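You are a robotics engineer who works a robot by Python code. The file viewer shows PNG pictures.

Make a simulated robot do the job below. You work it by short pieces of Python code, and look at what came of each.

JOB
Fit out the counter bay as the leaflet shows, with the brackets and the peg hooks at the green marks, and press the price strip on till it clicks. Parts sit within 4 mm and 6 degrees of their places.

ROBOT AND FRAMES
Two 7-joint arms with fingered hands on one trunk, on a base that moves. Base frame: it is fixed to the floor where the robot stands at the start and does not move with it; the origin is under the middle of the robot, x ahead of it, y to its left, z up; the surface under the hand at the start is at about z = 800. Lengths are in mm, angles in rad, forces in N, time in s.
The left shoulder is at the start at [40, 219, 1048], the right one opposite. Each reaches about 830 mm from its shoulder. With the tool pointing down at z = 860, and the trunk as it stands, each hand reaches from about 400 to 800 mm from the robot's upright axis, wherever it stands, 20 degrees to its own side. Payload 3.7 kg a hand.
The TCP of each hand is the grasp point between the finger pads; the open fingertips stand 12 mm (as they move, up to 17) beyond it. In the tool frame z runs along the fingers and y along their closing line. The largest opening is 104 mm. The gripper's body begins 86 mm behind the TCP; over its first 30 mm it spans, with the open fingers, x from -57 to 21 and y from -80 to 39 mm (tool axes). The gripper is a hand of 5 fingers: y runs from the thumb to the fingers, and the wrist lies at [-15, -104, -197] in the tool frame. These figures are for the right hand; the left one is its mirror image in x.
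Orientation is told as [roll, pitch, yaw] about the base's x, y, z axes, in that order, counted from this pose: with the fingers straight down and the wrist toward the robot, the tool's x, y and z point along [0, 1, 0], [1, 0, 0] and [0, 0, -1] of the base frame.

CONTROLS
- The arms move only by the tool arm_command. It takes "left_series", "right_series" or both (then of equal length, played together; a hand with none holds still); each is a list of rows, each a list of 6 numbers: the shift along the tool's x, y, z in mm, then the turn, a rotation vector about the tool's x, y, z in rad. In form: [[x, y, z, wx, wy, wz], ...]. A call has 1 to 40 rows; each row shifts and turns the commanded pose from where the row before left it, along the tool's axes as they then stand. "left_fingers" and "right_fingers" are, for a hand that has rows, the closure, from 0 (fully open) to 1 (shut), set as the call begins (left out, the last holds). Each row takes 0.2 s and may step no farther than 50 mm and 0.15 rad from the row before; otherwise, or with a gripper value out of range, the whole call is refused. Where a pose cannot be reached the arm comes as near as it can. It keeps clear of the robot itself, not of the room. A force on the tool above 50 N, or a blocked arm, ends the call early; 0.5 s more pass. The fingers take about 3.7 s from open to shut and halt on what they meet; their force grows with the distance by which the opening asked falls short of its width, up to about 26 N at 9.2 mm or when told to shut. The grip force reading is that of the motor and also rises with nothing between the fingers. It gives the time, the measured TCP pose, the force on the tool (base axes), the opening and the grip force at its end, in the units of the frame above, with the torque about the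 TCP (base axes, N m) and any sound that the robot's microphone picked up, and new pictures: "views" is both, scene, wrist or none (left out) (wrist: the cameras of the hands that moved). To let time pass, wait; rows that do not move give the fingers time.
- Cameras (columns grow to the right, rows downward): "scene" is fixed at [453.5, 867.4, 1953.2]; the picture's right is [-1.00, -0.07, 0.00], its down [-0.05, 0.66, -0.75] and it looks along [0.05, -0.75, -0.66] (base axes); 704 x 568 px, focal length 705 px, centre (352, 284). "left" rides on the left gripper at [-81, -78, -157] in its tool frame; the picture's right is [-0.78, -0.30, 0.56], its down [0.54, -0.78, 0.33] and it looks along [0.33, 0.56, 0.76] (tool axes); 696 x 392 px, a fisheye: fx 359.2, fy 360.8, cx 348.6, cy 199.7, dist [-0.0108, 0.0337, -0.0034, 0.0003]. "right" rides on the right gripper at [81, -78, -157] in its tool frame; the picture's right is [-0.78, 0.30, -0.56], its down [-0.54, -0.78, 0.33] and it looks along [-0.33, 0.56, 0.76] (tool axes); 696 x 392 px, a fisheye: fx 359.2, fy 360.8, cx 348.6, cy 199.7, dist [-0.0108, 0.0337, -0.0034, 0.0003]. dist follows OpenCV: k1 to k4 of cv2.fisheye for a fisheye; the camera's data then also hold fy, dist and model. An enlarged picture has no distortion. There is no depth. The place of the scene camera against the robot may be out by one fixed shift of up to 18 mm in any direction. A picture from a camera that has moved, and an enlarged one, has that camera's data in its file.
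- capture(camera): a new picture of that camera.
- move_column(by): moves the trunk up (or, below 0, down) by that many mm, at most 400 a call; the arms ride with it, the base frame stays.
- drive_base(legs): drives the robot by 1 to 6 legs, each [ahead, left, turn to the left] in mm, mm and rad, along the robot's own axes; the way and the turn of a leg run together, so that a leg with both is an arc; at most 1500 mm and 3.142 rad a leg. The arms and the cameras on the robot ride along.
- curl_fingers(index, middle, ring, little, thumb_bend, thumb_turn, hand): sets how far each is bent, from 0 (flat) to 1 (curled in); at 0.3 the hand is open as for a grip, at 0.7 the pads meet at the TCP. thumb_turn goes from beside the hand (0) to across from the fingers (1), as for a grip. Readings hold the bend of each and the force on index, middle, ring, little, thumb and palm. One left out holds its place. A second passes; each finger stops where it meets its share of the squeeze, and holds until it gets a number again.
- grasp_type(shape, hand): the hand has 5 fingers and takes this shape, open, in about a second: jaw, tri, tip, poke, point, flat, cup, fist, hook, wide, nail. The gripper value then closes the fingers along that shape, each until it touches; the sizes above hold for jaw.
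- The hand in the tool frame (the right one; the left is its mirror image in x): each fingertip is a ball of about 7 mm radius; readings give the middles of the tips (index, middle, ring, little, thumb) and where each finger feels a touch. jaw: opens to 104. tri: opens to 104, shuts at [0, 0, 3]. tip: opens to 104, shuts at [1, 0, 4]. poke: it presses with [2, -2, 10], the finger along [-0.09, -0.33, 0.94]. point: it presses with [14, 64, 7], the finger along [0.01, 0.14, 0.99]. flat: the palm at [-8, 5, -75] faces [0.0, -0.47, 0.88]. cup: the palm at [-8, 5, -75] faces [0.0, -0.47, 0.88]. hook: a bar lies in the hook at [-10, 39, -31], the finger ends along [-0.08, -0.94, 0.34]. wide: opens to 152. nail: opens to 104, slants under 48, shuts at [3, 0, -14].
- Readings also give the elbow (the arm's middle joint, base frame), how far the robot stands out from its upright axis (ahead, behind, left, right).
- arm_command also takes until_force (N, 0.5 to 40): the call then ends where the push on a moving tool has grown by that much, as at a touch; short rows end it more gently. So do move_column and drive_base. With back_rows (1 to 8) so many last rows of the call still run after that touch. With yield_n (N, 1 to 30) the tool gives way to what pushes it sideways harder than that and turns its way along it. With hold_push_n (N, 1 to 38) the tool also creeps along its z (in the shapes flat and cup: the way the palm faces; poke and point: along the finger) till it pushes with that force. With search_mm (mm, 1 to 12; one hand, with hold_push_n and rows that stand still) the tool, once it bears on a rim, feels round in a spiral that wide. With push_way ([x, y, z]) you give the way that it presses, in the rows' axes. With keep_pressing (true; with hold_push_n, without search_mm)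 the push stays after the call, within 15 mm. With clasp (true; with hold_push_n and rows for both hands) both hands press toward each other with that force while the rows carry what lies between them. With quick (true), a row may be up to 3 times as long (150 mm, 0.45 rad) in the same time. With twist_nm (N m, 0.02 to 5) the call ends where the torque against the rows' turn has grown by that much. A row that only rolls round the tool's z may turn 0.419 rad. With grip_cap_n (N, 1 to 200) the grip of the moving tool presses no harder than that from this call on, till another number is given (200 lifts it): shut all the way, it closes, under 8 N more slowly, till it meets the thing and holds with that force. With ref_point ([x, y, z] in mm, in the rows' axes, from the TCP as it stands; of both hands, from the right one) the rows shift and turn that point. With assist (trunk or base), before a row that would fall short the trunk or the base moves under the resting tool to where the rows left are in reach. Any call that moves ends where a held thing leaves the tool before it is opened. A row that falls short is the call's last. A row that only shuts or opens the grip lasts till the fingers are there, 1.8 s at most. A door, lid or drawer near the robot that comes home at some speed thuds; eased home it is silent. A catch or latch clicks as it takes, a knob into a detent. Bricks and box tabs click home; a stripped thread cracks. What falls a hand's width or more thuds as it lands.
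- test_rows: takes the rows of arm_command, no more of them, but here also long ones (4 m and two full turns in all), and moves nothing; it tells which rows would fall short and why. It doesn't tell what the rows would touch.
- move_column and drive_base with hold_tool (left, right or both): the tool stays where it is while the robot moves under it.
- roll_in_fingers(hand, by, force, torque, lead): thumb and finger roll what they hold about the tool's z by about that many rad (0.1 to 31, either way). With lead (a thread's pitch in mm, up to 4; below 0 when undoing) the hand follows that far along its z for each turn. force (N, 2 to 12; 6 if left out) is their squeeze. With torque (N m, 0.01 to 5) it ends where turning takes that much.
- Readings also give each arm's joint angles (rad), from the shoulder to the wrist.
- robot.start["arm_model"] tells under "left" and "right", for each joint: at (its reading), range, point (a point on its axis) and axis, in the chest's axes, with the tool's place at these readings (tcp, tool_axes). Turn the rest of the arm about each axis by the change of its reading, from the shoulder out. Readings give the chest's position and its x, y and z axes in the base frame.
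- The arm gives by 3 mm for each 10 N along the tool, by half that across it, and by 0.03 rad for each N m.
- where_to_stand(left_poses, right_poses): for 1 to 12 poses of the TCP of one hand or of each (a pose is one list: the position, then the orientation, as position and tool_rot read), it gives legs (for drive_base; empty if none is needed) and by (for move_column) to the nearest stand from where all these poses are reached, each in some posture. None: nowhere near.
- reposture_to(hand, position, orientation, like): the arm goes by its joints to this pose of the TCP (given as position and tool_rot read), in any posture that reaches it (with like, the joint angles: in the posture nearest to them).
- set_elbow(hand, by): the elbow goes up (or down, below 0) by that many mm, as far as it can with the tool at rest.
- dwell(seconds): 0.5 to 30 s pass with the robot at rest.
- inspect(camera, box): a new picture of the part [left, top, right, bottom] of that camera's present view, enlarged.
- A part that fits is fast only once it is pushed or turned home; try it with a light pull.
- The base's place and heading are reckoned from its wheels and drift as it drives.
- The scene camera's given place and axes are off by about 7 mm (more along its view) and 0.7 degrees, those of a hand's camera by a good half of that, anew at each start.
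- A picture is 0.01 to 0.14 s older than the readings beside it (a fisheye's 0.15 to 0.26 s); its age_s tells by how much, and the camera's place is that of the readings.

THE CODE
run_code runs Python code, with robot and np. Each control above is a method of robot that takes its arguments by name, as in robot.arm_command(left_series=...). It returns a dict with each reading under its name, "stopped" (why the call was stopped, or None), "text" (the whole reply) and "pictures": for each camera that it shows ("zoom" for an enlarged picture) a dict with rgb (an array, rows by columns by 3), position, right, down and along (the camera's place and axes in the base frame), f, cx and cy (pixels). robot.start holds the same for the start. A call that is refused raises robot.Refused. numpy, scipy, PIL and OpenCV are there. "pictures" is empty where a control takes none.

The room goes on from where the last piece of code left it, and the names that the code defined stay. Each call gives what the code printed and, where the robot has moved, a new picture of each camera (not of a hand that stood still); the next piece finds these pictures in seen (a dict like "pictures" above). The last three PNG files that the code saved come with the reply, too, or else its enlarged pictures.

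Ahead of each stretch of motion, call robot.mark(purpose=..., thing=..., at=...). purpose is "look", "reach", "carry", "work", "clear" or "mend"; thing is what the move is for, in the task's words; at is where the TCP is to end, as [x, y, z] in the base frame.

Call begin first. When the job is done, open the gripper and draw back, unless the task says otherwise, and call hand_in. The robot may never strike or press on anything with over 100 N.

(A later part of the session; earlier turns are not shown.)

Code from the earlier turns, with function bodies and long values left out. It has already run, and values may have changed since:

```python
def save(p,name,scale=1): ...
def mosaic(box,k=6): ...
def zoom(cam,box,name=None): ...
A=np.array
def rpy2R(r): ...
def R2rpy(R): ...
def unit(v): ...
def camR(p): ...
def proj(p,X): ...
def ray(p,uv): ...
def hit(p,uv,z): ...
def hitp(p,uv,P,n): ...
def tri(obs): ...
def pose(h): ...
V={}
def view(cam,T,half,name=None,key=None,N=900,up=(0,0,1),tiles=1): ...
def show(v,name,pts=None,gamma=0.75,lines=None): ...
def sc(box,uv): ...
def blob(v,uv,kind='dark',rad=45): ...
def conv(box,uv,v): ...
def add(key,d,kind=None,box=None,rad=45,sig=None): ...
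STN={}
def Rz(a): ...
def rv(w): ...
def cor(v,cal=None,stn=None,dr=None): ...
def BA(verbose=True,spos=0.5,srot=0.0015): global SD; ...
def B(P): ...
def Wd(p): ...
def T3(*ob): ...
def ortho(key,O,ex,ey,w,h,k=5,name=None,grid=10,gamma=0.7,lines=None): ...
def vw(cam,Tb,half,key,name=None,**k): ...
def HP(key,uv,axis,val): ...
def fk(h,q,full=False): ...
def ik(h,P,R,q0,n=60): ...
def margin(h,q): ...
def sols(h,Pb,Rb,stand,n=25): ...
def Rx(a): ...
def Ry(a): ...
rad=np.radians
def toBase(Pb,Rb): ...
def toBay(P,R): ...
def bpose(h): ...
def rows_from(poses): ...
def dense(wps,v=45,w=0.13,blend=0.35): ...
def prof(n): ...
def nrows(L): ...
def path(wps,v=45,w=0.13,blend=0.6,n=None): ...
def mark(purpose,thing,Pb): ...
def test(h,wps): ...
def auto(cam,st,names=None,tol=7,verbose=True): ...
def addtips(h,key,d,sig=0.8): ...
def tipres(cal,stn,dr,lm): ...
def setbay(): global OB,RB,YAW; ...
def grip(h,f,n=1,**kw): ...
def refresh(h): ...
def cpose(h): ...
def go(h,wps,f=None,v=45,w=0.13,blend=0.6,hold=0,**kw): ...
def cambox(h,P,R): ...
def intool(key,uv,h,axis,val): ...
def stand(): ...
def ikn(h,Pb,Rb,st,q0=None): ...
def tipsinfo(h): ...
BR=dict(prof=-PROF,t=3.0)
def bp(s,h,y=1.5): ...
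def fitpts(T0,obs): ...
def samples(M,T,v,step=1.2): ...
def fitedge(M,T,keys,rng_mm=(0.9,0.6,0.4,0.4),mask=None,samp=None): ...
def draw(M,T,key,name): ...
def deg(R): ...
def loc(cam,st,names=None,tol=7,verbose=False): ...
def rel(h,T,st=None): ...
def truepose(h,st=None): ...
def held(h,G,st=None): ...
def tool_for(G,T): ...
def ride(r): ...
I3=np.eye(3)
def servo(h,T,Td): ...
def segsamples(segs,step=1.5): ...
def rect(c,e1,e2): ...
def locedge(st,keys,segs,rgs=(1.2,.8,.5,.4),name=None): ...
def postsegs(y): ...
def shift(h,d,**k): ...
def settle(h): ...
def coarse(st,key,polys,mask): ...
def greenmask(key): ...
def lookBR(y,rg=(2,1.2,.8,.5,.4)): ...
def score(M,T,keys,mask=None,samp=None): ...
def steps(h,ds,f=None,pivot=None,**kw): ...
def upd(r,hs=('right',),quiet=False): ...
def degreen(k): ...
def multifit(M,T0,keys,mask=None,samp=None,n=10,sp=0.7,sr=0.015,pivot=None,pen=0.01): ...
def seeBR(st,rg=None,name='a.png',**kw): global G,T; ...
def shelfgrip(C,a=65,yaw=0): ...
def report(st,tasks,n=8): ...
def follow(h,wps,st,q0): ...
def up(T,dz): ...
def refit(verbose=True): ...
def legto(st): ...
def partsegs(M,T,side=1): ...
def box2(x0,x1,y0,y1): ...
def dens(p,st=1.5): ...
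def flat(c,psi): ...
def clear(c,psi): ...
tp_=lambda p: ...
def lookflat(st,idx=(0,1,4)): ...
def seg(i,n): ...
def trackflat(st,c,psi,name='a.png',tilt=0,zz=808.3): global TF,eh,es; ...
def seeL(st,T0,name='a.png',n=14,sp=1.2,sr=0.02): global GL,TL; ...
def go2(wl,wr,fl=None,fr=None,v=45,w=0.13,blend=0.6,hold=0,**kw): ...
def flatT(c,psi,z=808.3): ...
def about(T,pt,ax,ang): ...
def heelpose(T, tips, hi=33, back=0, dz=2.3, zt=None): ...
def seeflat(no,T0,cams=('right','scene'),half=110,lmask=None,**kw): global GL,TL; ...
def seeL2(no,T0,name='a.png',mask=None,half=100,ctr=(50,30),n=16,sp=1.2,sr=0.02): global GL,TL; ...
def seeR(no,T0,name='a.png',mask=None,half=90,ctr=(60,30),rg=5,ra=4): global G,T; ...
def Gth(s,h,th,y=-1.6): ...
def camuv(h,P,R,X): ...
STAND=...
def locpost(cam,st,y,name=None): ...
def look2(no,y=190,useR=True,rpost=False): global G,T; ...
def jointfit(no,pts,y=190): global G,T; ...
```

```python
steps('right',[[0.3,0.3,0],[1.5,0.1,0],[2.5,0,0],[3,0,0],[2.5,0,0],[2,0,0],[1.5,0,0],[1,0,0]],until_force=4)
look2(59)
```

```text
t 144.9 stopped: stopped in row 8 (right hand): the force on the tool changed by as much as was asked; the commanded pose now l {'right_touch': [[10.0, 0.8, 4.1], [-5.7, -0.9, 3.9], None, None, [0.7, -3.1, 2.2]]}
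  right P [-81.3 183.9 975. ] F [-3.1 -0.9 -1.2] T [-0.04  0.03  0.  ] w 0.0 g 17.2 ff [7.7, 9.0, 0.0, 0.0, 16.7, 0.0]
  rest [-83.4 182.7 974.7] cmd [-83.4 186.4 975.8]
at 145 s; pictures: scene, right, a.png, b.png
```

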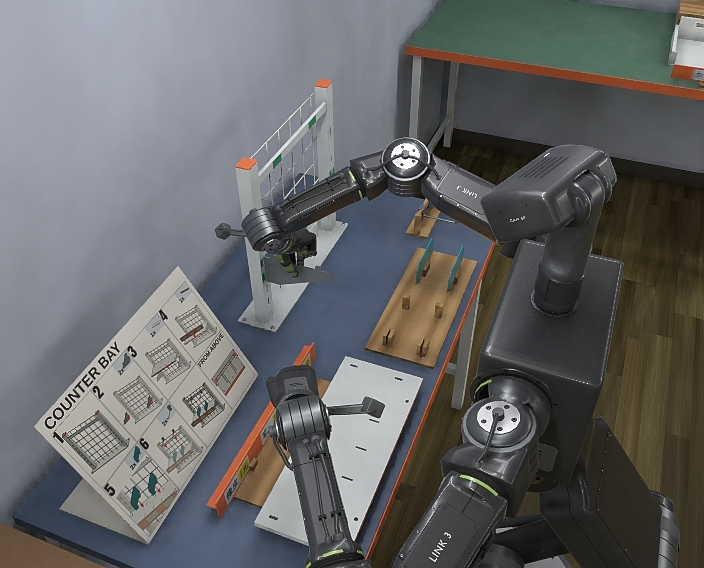

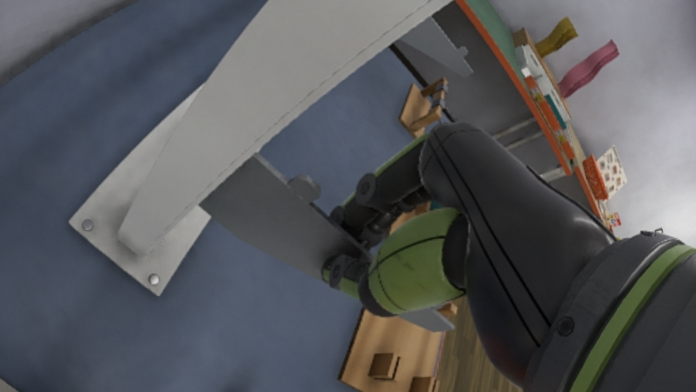

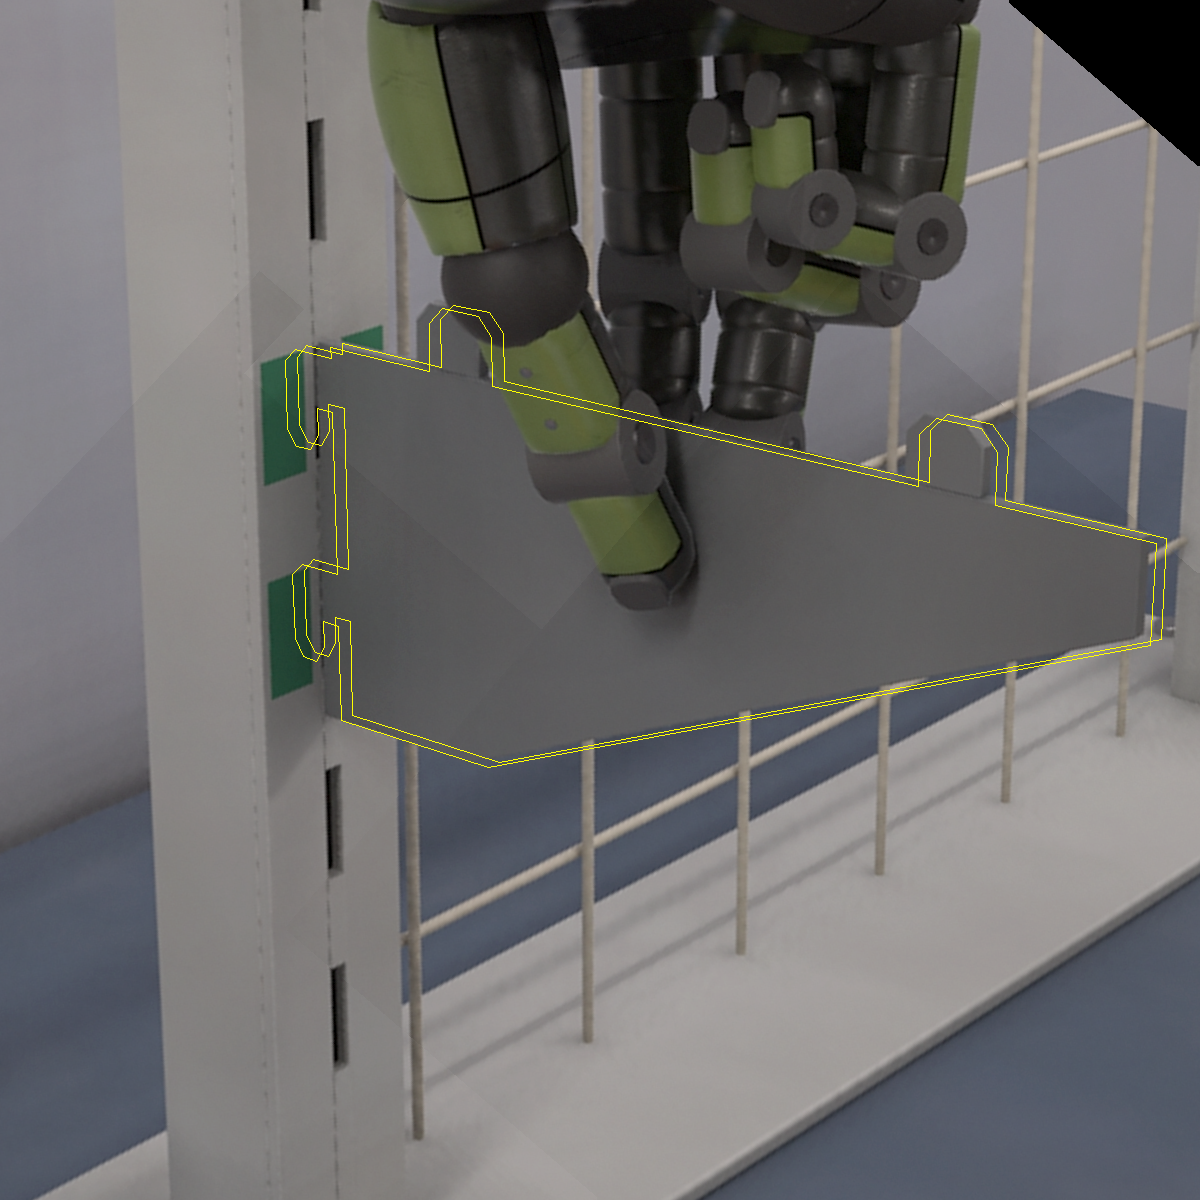

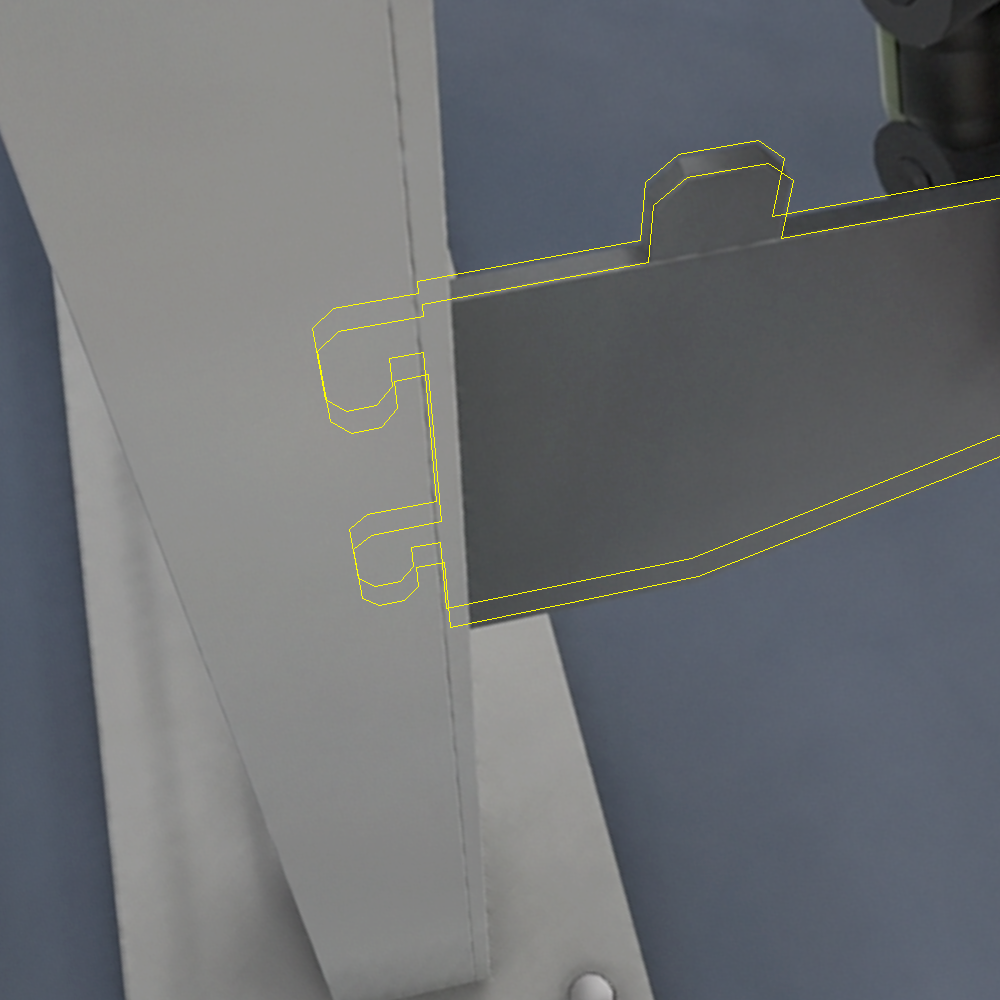

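```python
P,R=cpose('right'); mark('work','bracket',P+[0,0,-10.5])
steps('right',[[-0.4,0,-2],[0,0,-3],[0,0,-3],[0,0,-2],[0,0,-1.5],[0,0,-1.5]],until_force=4.5)
settle('left'); settle('right'); locpost('left','L60',190)
vw('left',[-80,190,955],105,'L60_br',None,N=1200); degreen('L60_br')
TBL=multifit(BR,(A([0,190,980.8]),I3),['L60_br'],{'L60_br':lambda S:S[:,0]<0.5},n=10,pen=0.004); print(TBL[0],deg(TBL[1])); draw(BR,TBL,'L60_br','a.png')
```

```text
t 146.4 stopped:  {'right_touch': [[10.4, -0.3, 3.3], [-5.9, -1.4, 3.8], None, None, [0.9, -3.4, 3.0]]}
  right P [-83.2 182.7 963.4] F [-3.3  0.4  2.3] T [0.03 0.02 0.03] w 0.0 g 16.9 ff [7.7, 9.4, 0.1, 0.1, 17.1, 0.1]
  rest [-83.8 183.4 963.7] cmd [-83.8 186.4 962.8]
locedge L60 [110] [0.4  1.39 0.26] [ 1.2 -0.4  4.4] med 0.029
score 0.514
[  1.087 188.661 980.207] [ 0.2  -0.53  0.64]
at 146 s; pictures: scene, right, a.png
```

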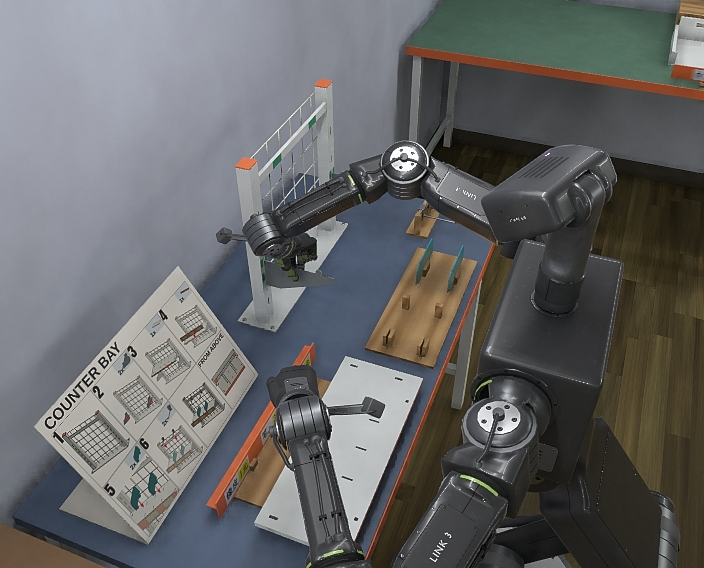

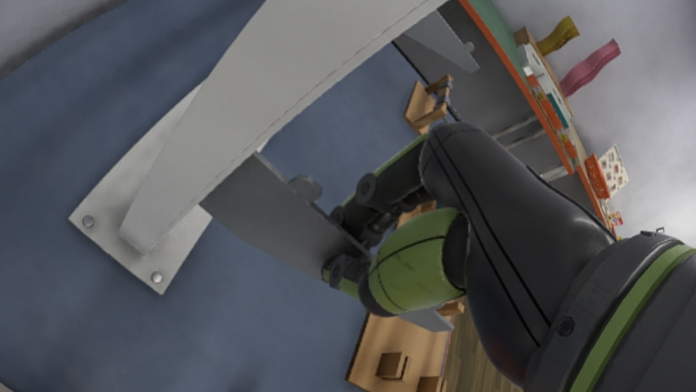

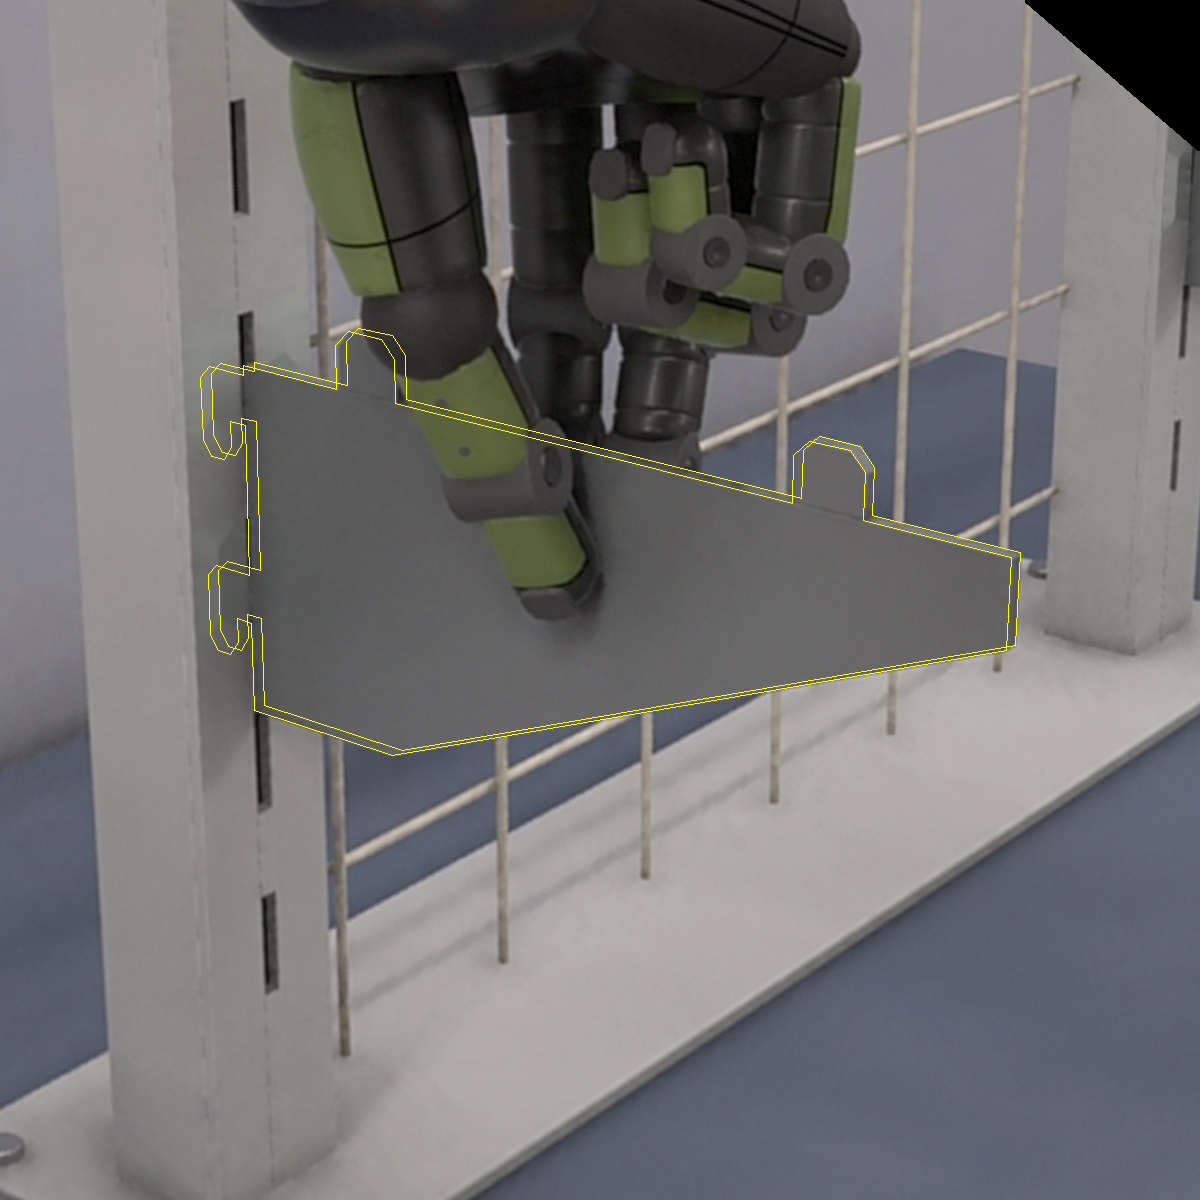

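```python
steps('right',[[-1.3,0,0.5],[-1.3,0,0],[0,0,0],[0,0,0]])
settle('left'); settle('right'); locpost('left','L61',190)
vw('left',[-80,190,955],105,'L61_br',None,N=1200); degreen('L61_br')
def brpose(y,yaw,pitch,roll=0,dx=0,dy=0,dz=0): return (A([dx,y+dy,980.8+dz]),Rz(rad(yaw))@Ry(rad(pitch))@Rx(rad(roll)))
def yawfit(keys,y,smax=0.5):
    mk={k:(lambda S:S[:,0]<smax) for k in keys}
    best=max(((score(BR,brpose(y,a,p,0,dx),keys,mk),a,p,dx) for a in np.arange(-5,5.01,0.125) for p in np.arange(-1.2,0.31,0.1) for dx in(-0.9,-0.3,0.3)))
    print(keys,'yaw,pitch,dx',np.round(best,3)); return brpose(y,best[1],best[2],0,best[3])
TBL=yawfit(['L61_br'],190); draw(BR,TBL,'L61_br','a.png')
```

```text
t 147.3 stopped:  {'right_touch': [[10.1, 0.4, 4.9], [-5.5, -0.5, 3.4], None, None, [0.4, -3.0, 3.3]]}
  right P [-82.4 184.1 963.7] F [ 0.1 -0.1  1.6] T [-0.05  0.02 -0.01] w 0.0 g 17.4 ff [7.9, 9.0, 0.1, 0.0, 16.7, 0.0]
  rest [-83.9 183.9 963.4] cmd [-86.4 186.4 963.3]
locedge L61 [110] [0.48 1.3  0.12] [ 1.2 -0.1  4.1] med 0.032
['L61_br'] yaw,pitch,dx [ 0.505  0.5   -0.7   -0.3  ]
at 147 s; pictures: scene, a.png
```

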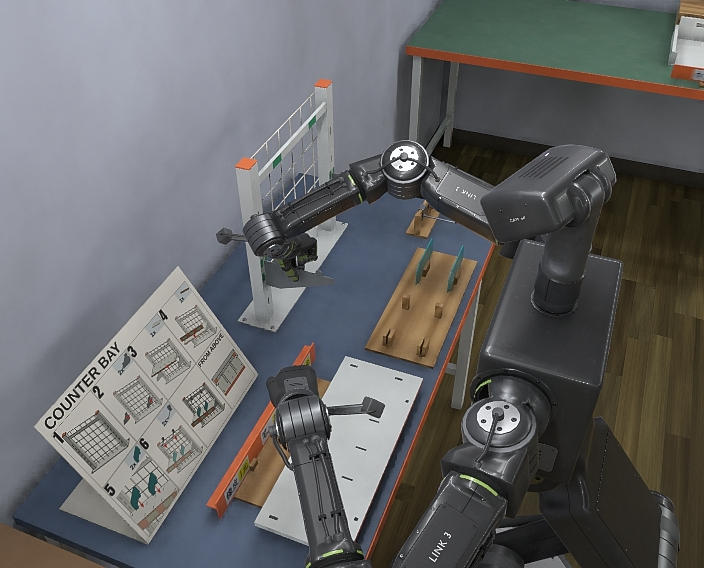

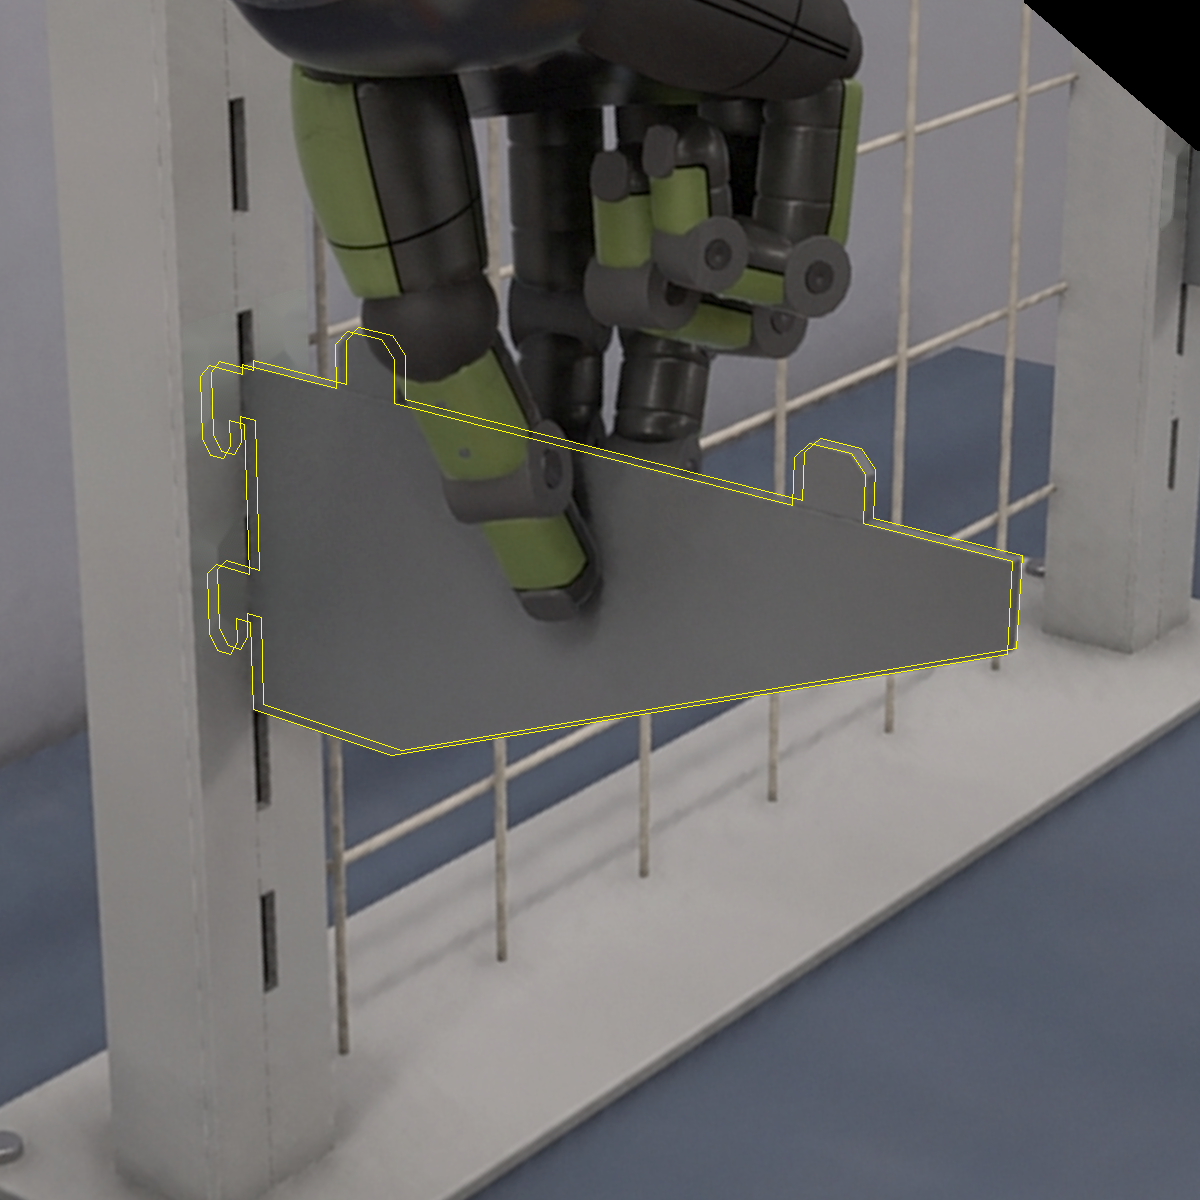

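```python
steps('right',[[-2,0.4,0],[0,0,0],[0,0,0]])
settle('left'); settle('right'); locpost('left','L62',190)
vw('left',[-80,190,955],105,'L62_br',None,N=1200); degreen('L62_br'); TBL=yawfit(['L62_br'],190)
vw('scene',[-80,-190,955],110,'S62_br',None,N=1000); degreen('S62_br'); TBR=yawfit(['S62_br'],-190); draw(BR,TBR,'S62_br','a.png')
STN['R62']=STN['R55'].copy(); vw('right',[-80,-190,955],110,'R62_br',None,N=1000); draw(BR,TBR,'R62_br','b.png')
print([k for k in V if 'rgb' in V[k]][:200])
```

```text
t 148.0 stopped:  {'right_touch': [[10.3, 0.3, 4.7], [-6.0, -0.2, 4.2], None, None, [1.6, -3.5, 3.1]]}
  right P [-83.4 184.9 963.4] F [ 5.2 -0.4  0.9] T [ 0.02 -0.05 -0.01] w 0.0 g 17.1 ff [7.5, 8.8, 0.0, 0.1, 16.1, 0.0]
  rest [-84.7 184.5 964.1] cmd [-88.4 186.8 963.3]
locedge L62 [111] [1.34 0.93 0.08] [ 1.2 -1.8  5.7] med 0.031
['L62_br'] yaw,pitch,dx [ 0.525  0.125 -0.7   -0.3  ]
['S62_br'] yaw,pitch,dx [ 0.323 -1.625  0.3   -0.9  ]
['R0_postL', 'L0_bay', 'R0_bar', 'L0_shelf', 'R0_shelf', 'R0_tray', 'S_shelf', 'S_bay', 'S_tray', 'L0_tray', 'R0_br', 'R0_dv', 'R0_sl', 'S_stripL', 'R0_stripR', 'S_hooks', 'R0_hooks', 'R1_br', 'R1_brN', 'S1_hand', 'R1_tips', 'S2_hand', 'R3_br', 'S3_br', 'S3_fall', 'L3_fall', 'S4_h', 'S4_hand', 'R4_fall', 'R5_br', 'R6_br', 'R7_br', 'S7_hand', 'S7_br', 'L7_br', 'R8_br', 'R9_br', 'S9_br', 'R10_br', 'S10_br', 'R10_post', 'R11_post', 'R11_br', 'R12_post', 'R12_br', 'R13_post', 'R13_br', 'R14_post', 'R14_br', 'S14_br', 'R14_z', 'R15_post', 'R15_br', 'R16_post', 'R16_br', 'R17_post', 'R17_br', 'R18_post', 'R18_br', 'R19_post', 'R19_br', 'S19_br', 'S20_br', 'L22_h', 'S22_h', 'R22_h', 'L22_br', 'L22_t', 'L22_i', 'L23_br', 'L23R_x', 'L24_br', 'L24R_x', 'L25_br', 'L25R_x', 'L26_br', 'R26_br', 'L27_br', 'L27R_x', 'L28_br', 'L28R_x', 'L29_br', 'L29R_br',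 'L30_br', 'L30R_br', 'L31_br', 'L31R_br', 'L32_br', 'L33_br', 'L34_br', 'R34_br', 'L35_br', 'R35_br', 'L36_br', 'L37_br', 'L38_br', 'L39_br', 'L39_front', 'S39_front', 'L40_br', 'L41_br', 'R42_br', 'S42_br', 'L42_br', 'L43_br', 'R43_br', 'S43_br', 'L44_br', 'R44_br', 'S44_br', 'L45_br', 'R45_br', 'S45_br', 'L46_br', 'R46_br', 'L47_br', 'R47_br', 'R48_br', 'R49_br', 'L49_br', 'R50_br', 'R51_br', 'S51_wall', 'R52_br', 'R53_br', 'L53_br', 'R54_br', 'L54_br', 'R54_post', 'L54_post', 'L55_br', 'R55_br', 'L55_post', 'L56_br', 'R56_br', 'L56_z', 'L57_br', 'R57_br', 'L58_z', 'R58_z', 'L59_br', 'R59_br', 'L60_post', 'L60_br', 'L61_post', 'L61_br', 'L62_post', 'L62_br', 'S62_br', 'R62_br']
at 148 s; pictures: scene, a.png, b.png
```

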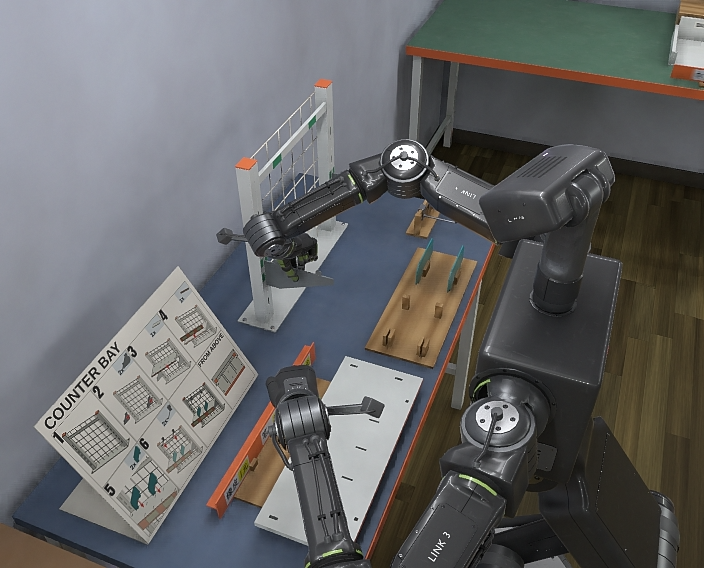

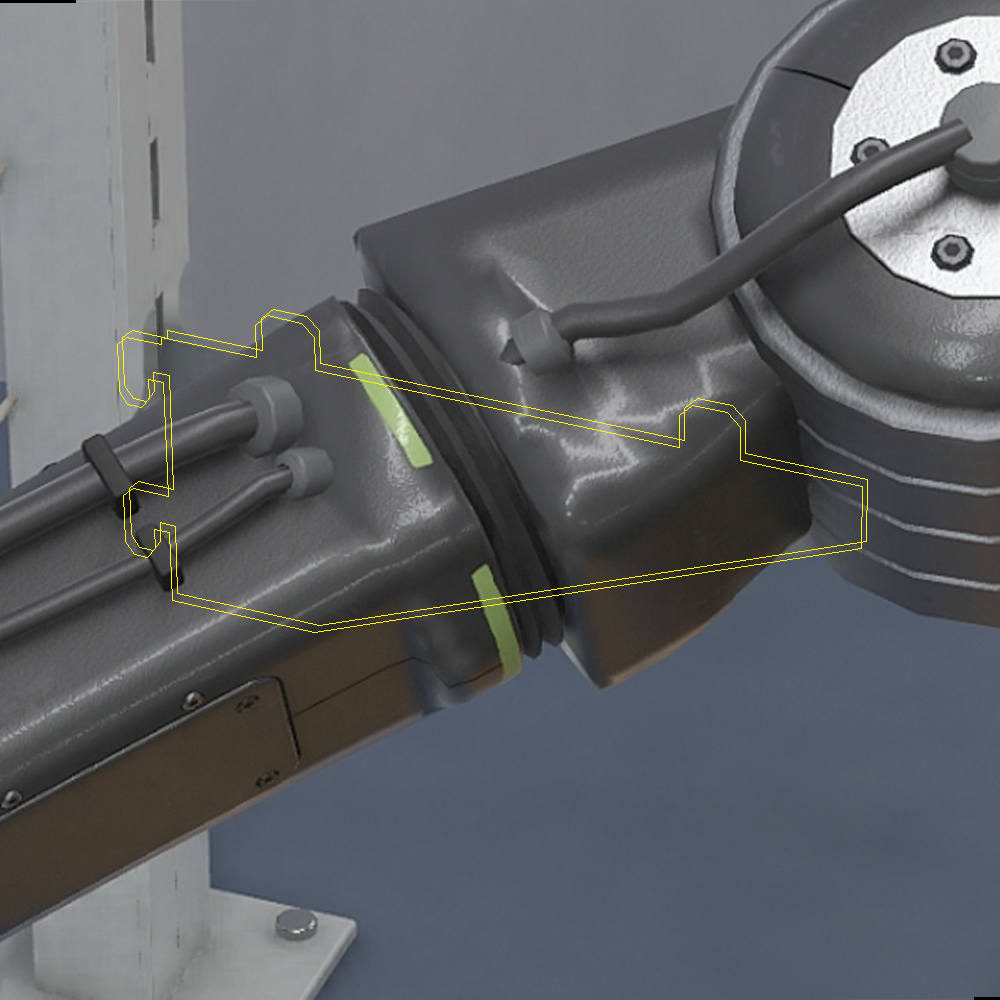

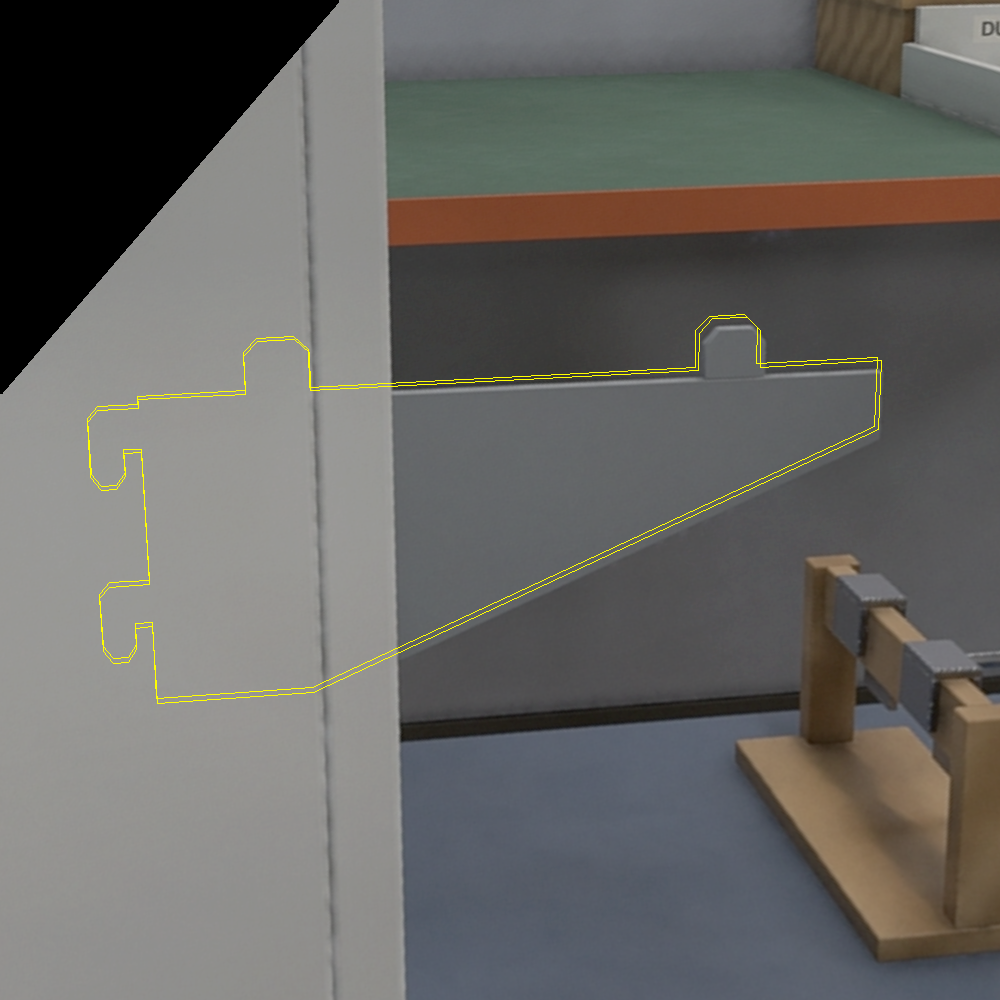

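```python
for ks in (['S20_br'],['S19_br'],['R19_br']):
    Tb=yawfit(ks,-190)
draw(BR,Tb,'R19_br','b.png')
P,R=cpose('right'); mark('clear','bracket',P+[0,0,50])
steps('right',[[1.5,0,0.5],[0,0,0],[0,0,0],[0,0,0]],f=0.70)
settle('left'); locpost('left','L63',190)
vw('left',[-80,190,955],105,'L63_br',None,N=1200); degreen('L63_br'); TBL=yawfit(['L63_br'],190); draw(BR,TBL,'L63_br','a.png'); tipsinfo('right')
```

```text
['S20_br'] yaw,pitch,dx [ 0.402  0.25  -0.8   -0.3  ]
['S19_br'] yaw,pitch,dx [0.361 0.25  0.2   0.3  ]
['R19_br'] yaw,pitch,dx [ 0.295 -0.25  -0.2    0.3  ]
t 149.3 stopped:  
  right P [-85.2 184.9 962.2] F [ 0.5 -0.1 -0.2] T [0. 0. 0.] w 33.3 g 0.1 ff [0.0, 0.0, 0.0, 0.1, 0.1, 0.1]
  rest [-85.6 184.5 962.9] cmd [-86.9 186.8 963.8]
locedge L63 [111] [ 1.09  1.46 -0.1 ] [1.5 0.  6.1] med 0.026
['L63_br'] yaw,pitch,dx [ 0.521  0.5   -0.7   -0.3  ]
  tips [[9.3, 23.4, 3.9], [-8.1, 22.7, 4.5], [-24.7, -7.4, -57.6], [-36.7, -8.1, -63.5], [0.1, -24.1, 3.6]] bend [0.58, 0.58, 0.97, 0.98, 0.57, 1.0]
at 149 s; pictures: scene, right, b.png, a.png
```

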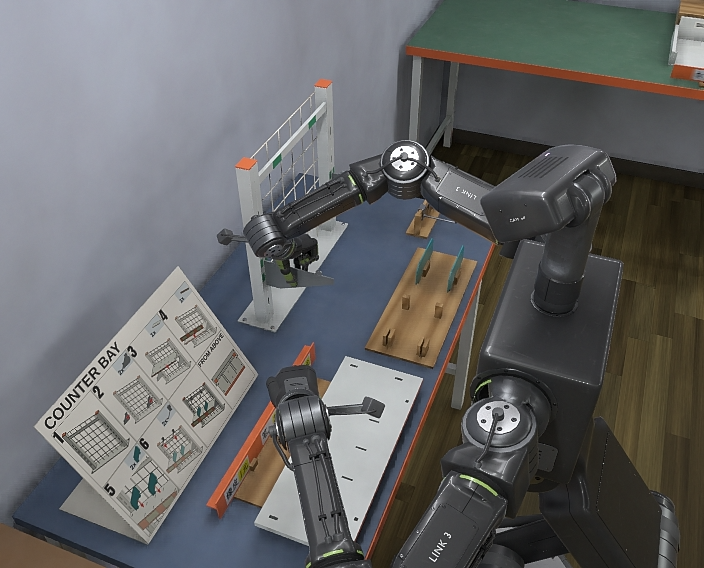

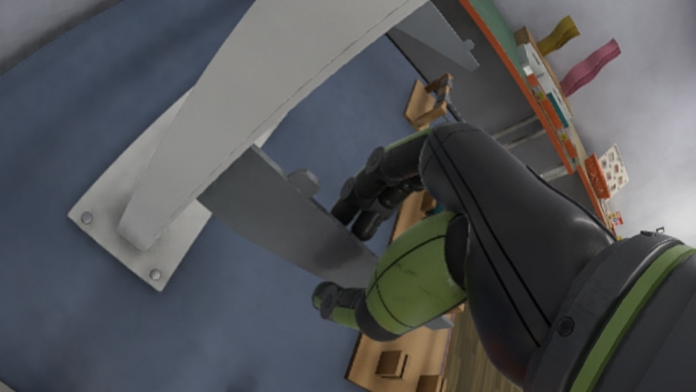

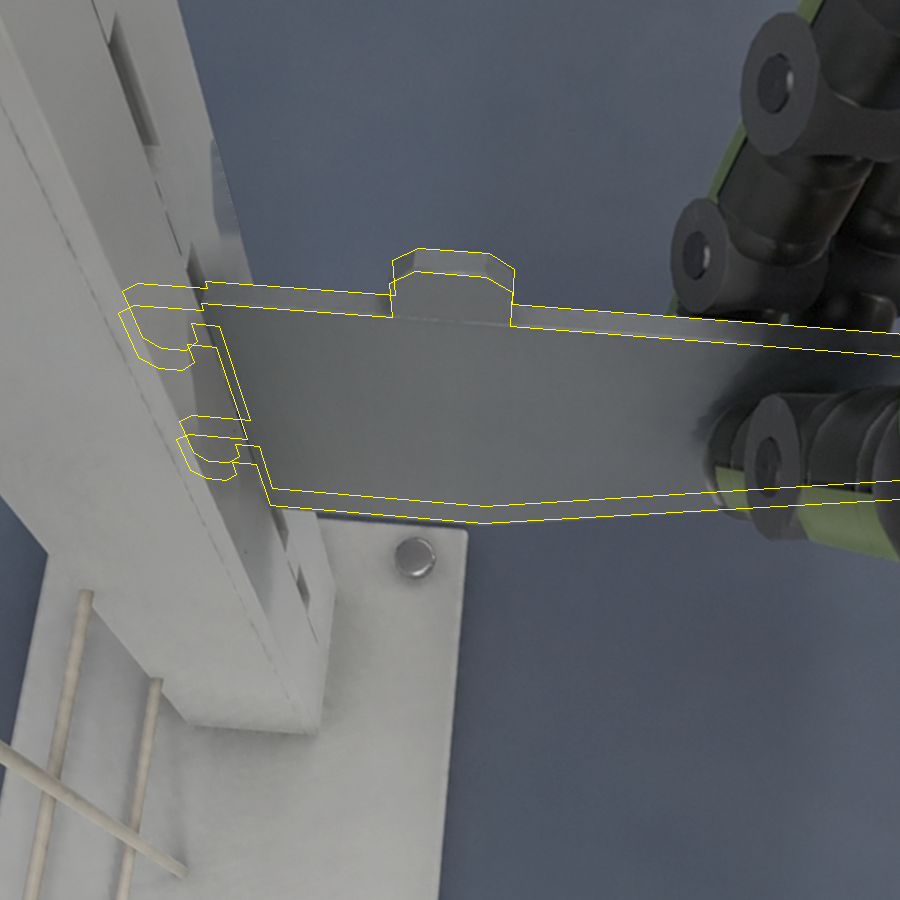

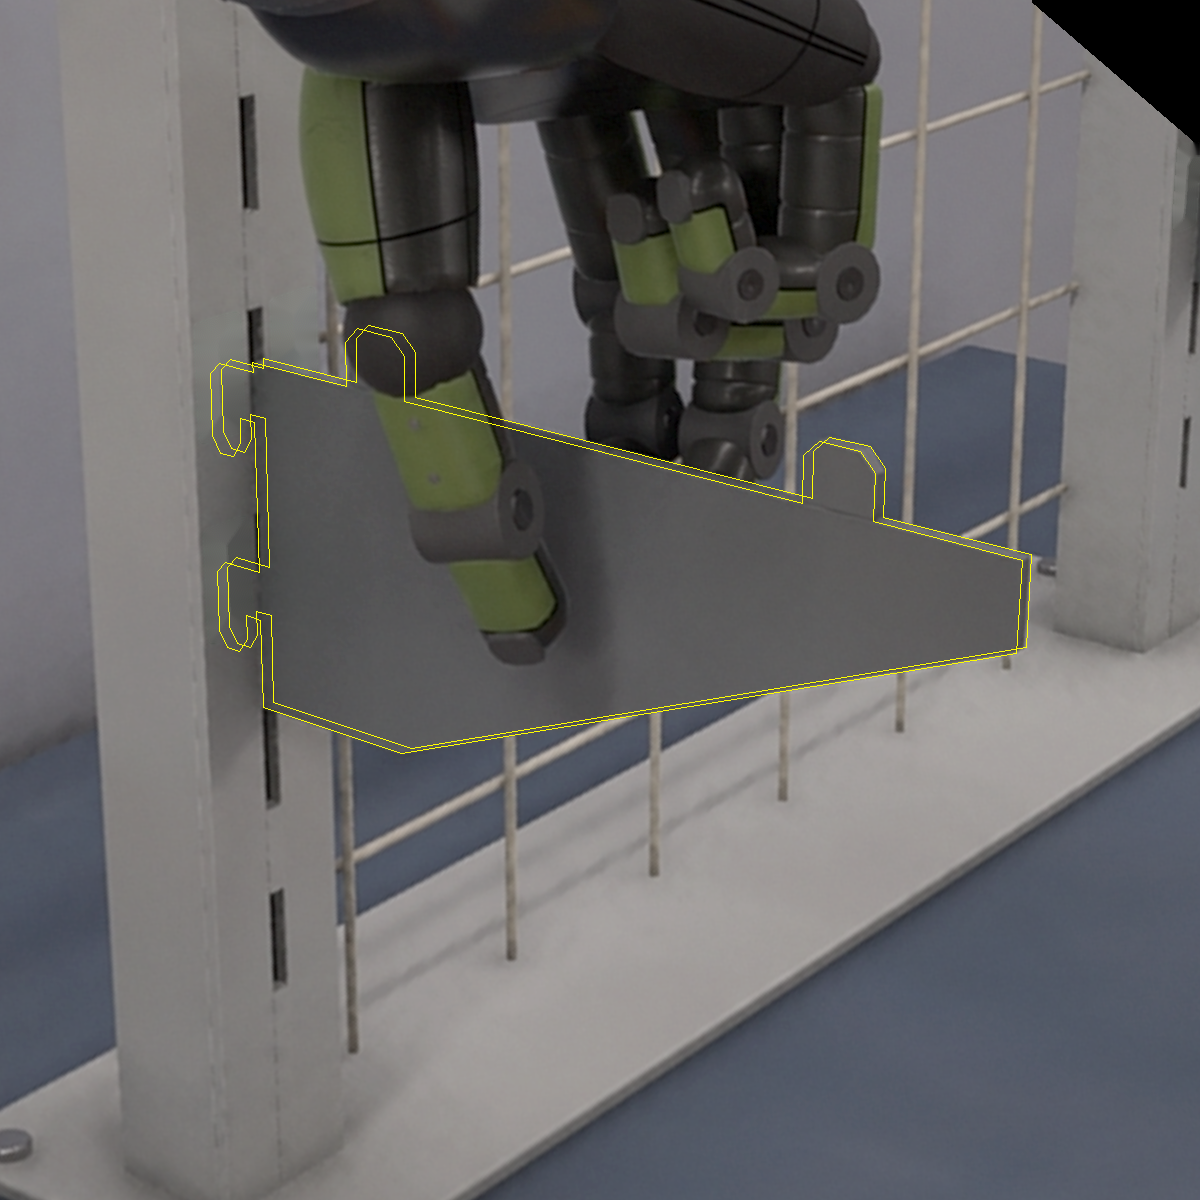

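```python
settle('right'); P,R=bpose('right')
vw('right',P+R@A([10,10,-30]),90,'R63_h',None,N=1100)
ortho('R63_h',P+R@A([18,-50,-100]),R[:,1],R[:,2],120,120,8,'a.png',grid=0)
# left hand from stored side view
def toolbay(k):
    v=V[k]; global STAND
    s=STAND; STAND=v['stand']; o=toBay(*v['tool']); STAND=s; return o
P2,R2=toolbay('L46_br'); ortho('R46_br',P2+R2@A([-18,-80,-120]),R2[:,1],R2[:,2],150,140,7,'b.png',grid=0)
P2,R2=toolbay('L49_br'); print(R2.T@(B(cor(V['R49_br'])['position'])-P2))
settle('left'); vw('left',[-310,250,820],130,'L63_end','c.png',N=1000);
```

```text
[-156.829   96.084  -92.794]
at 149 s; pictures: a.png, b.png, c.png
```

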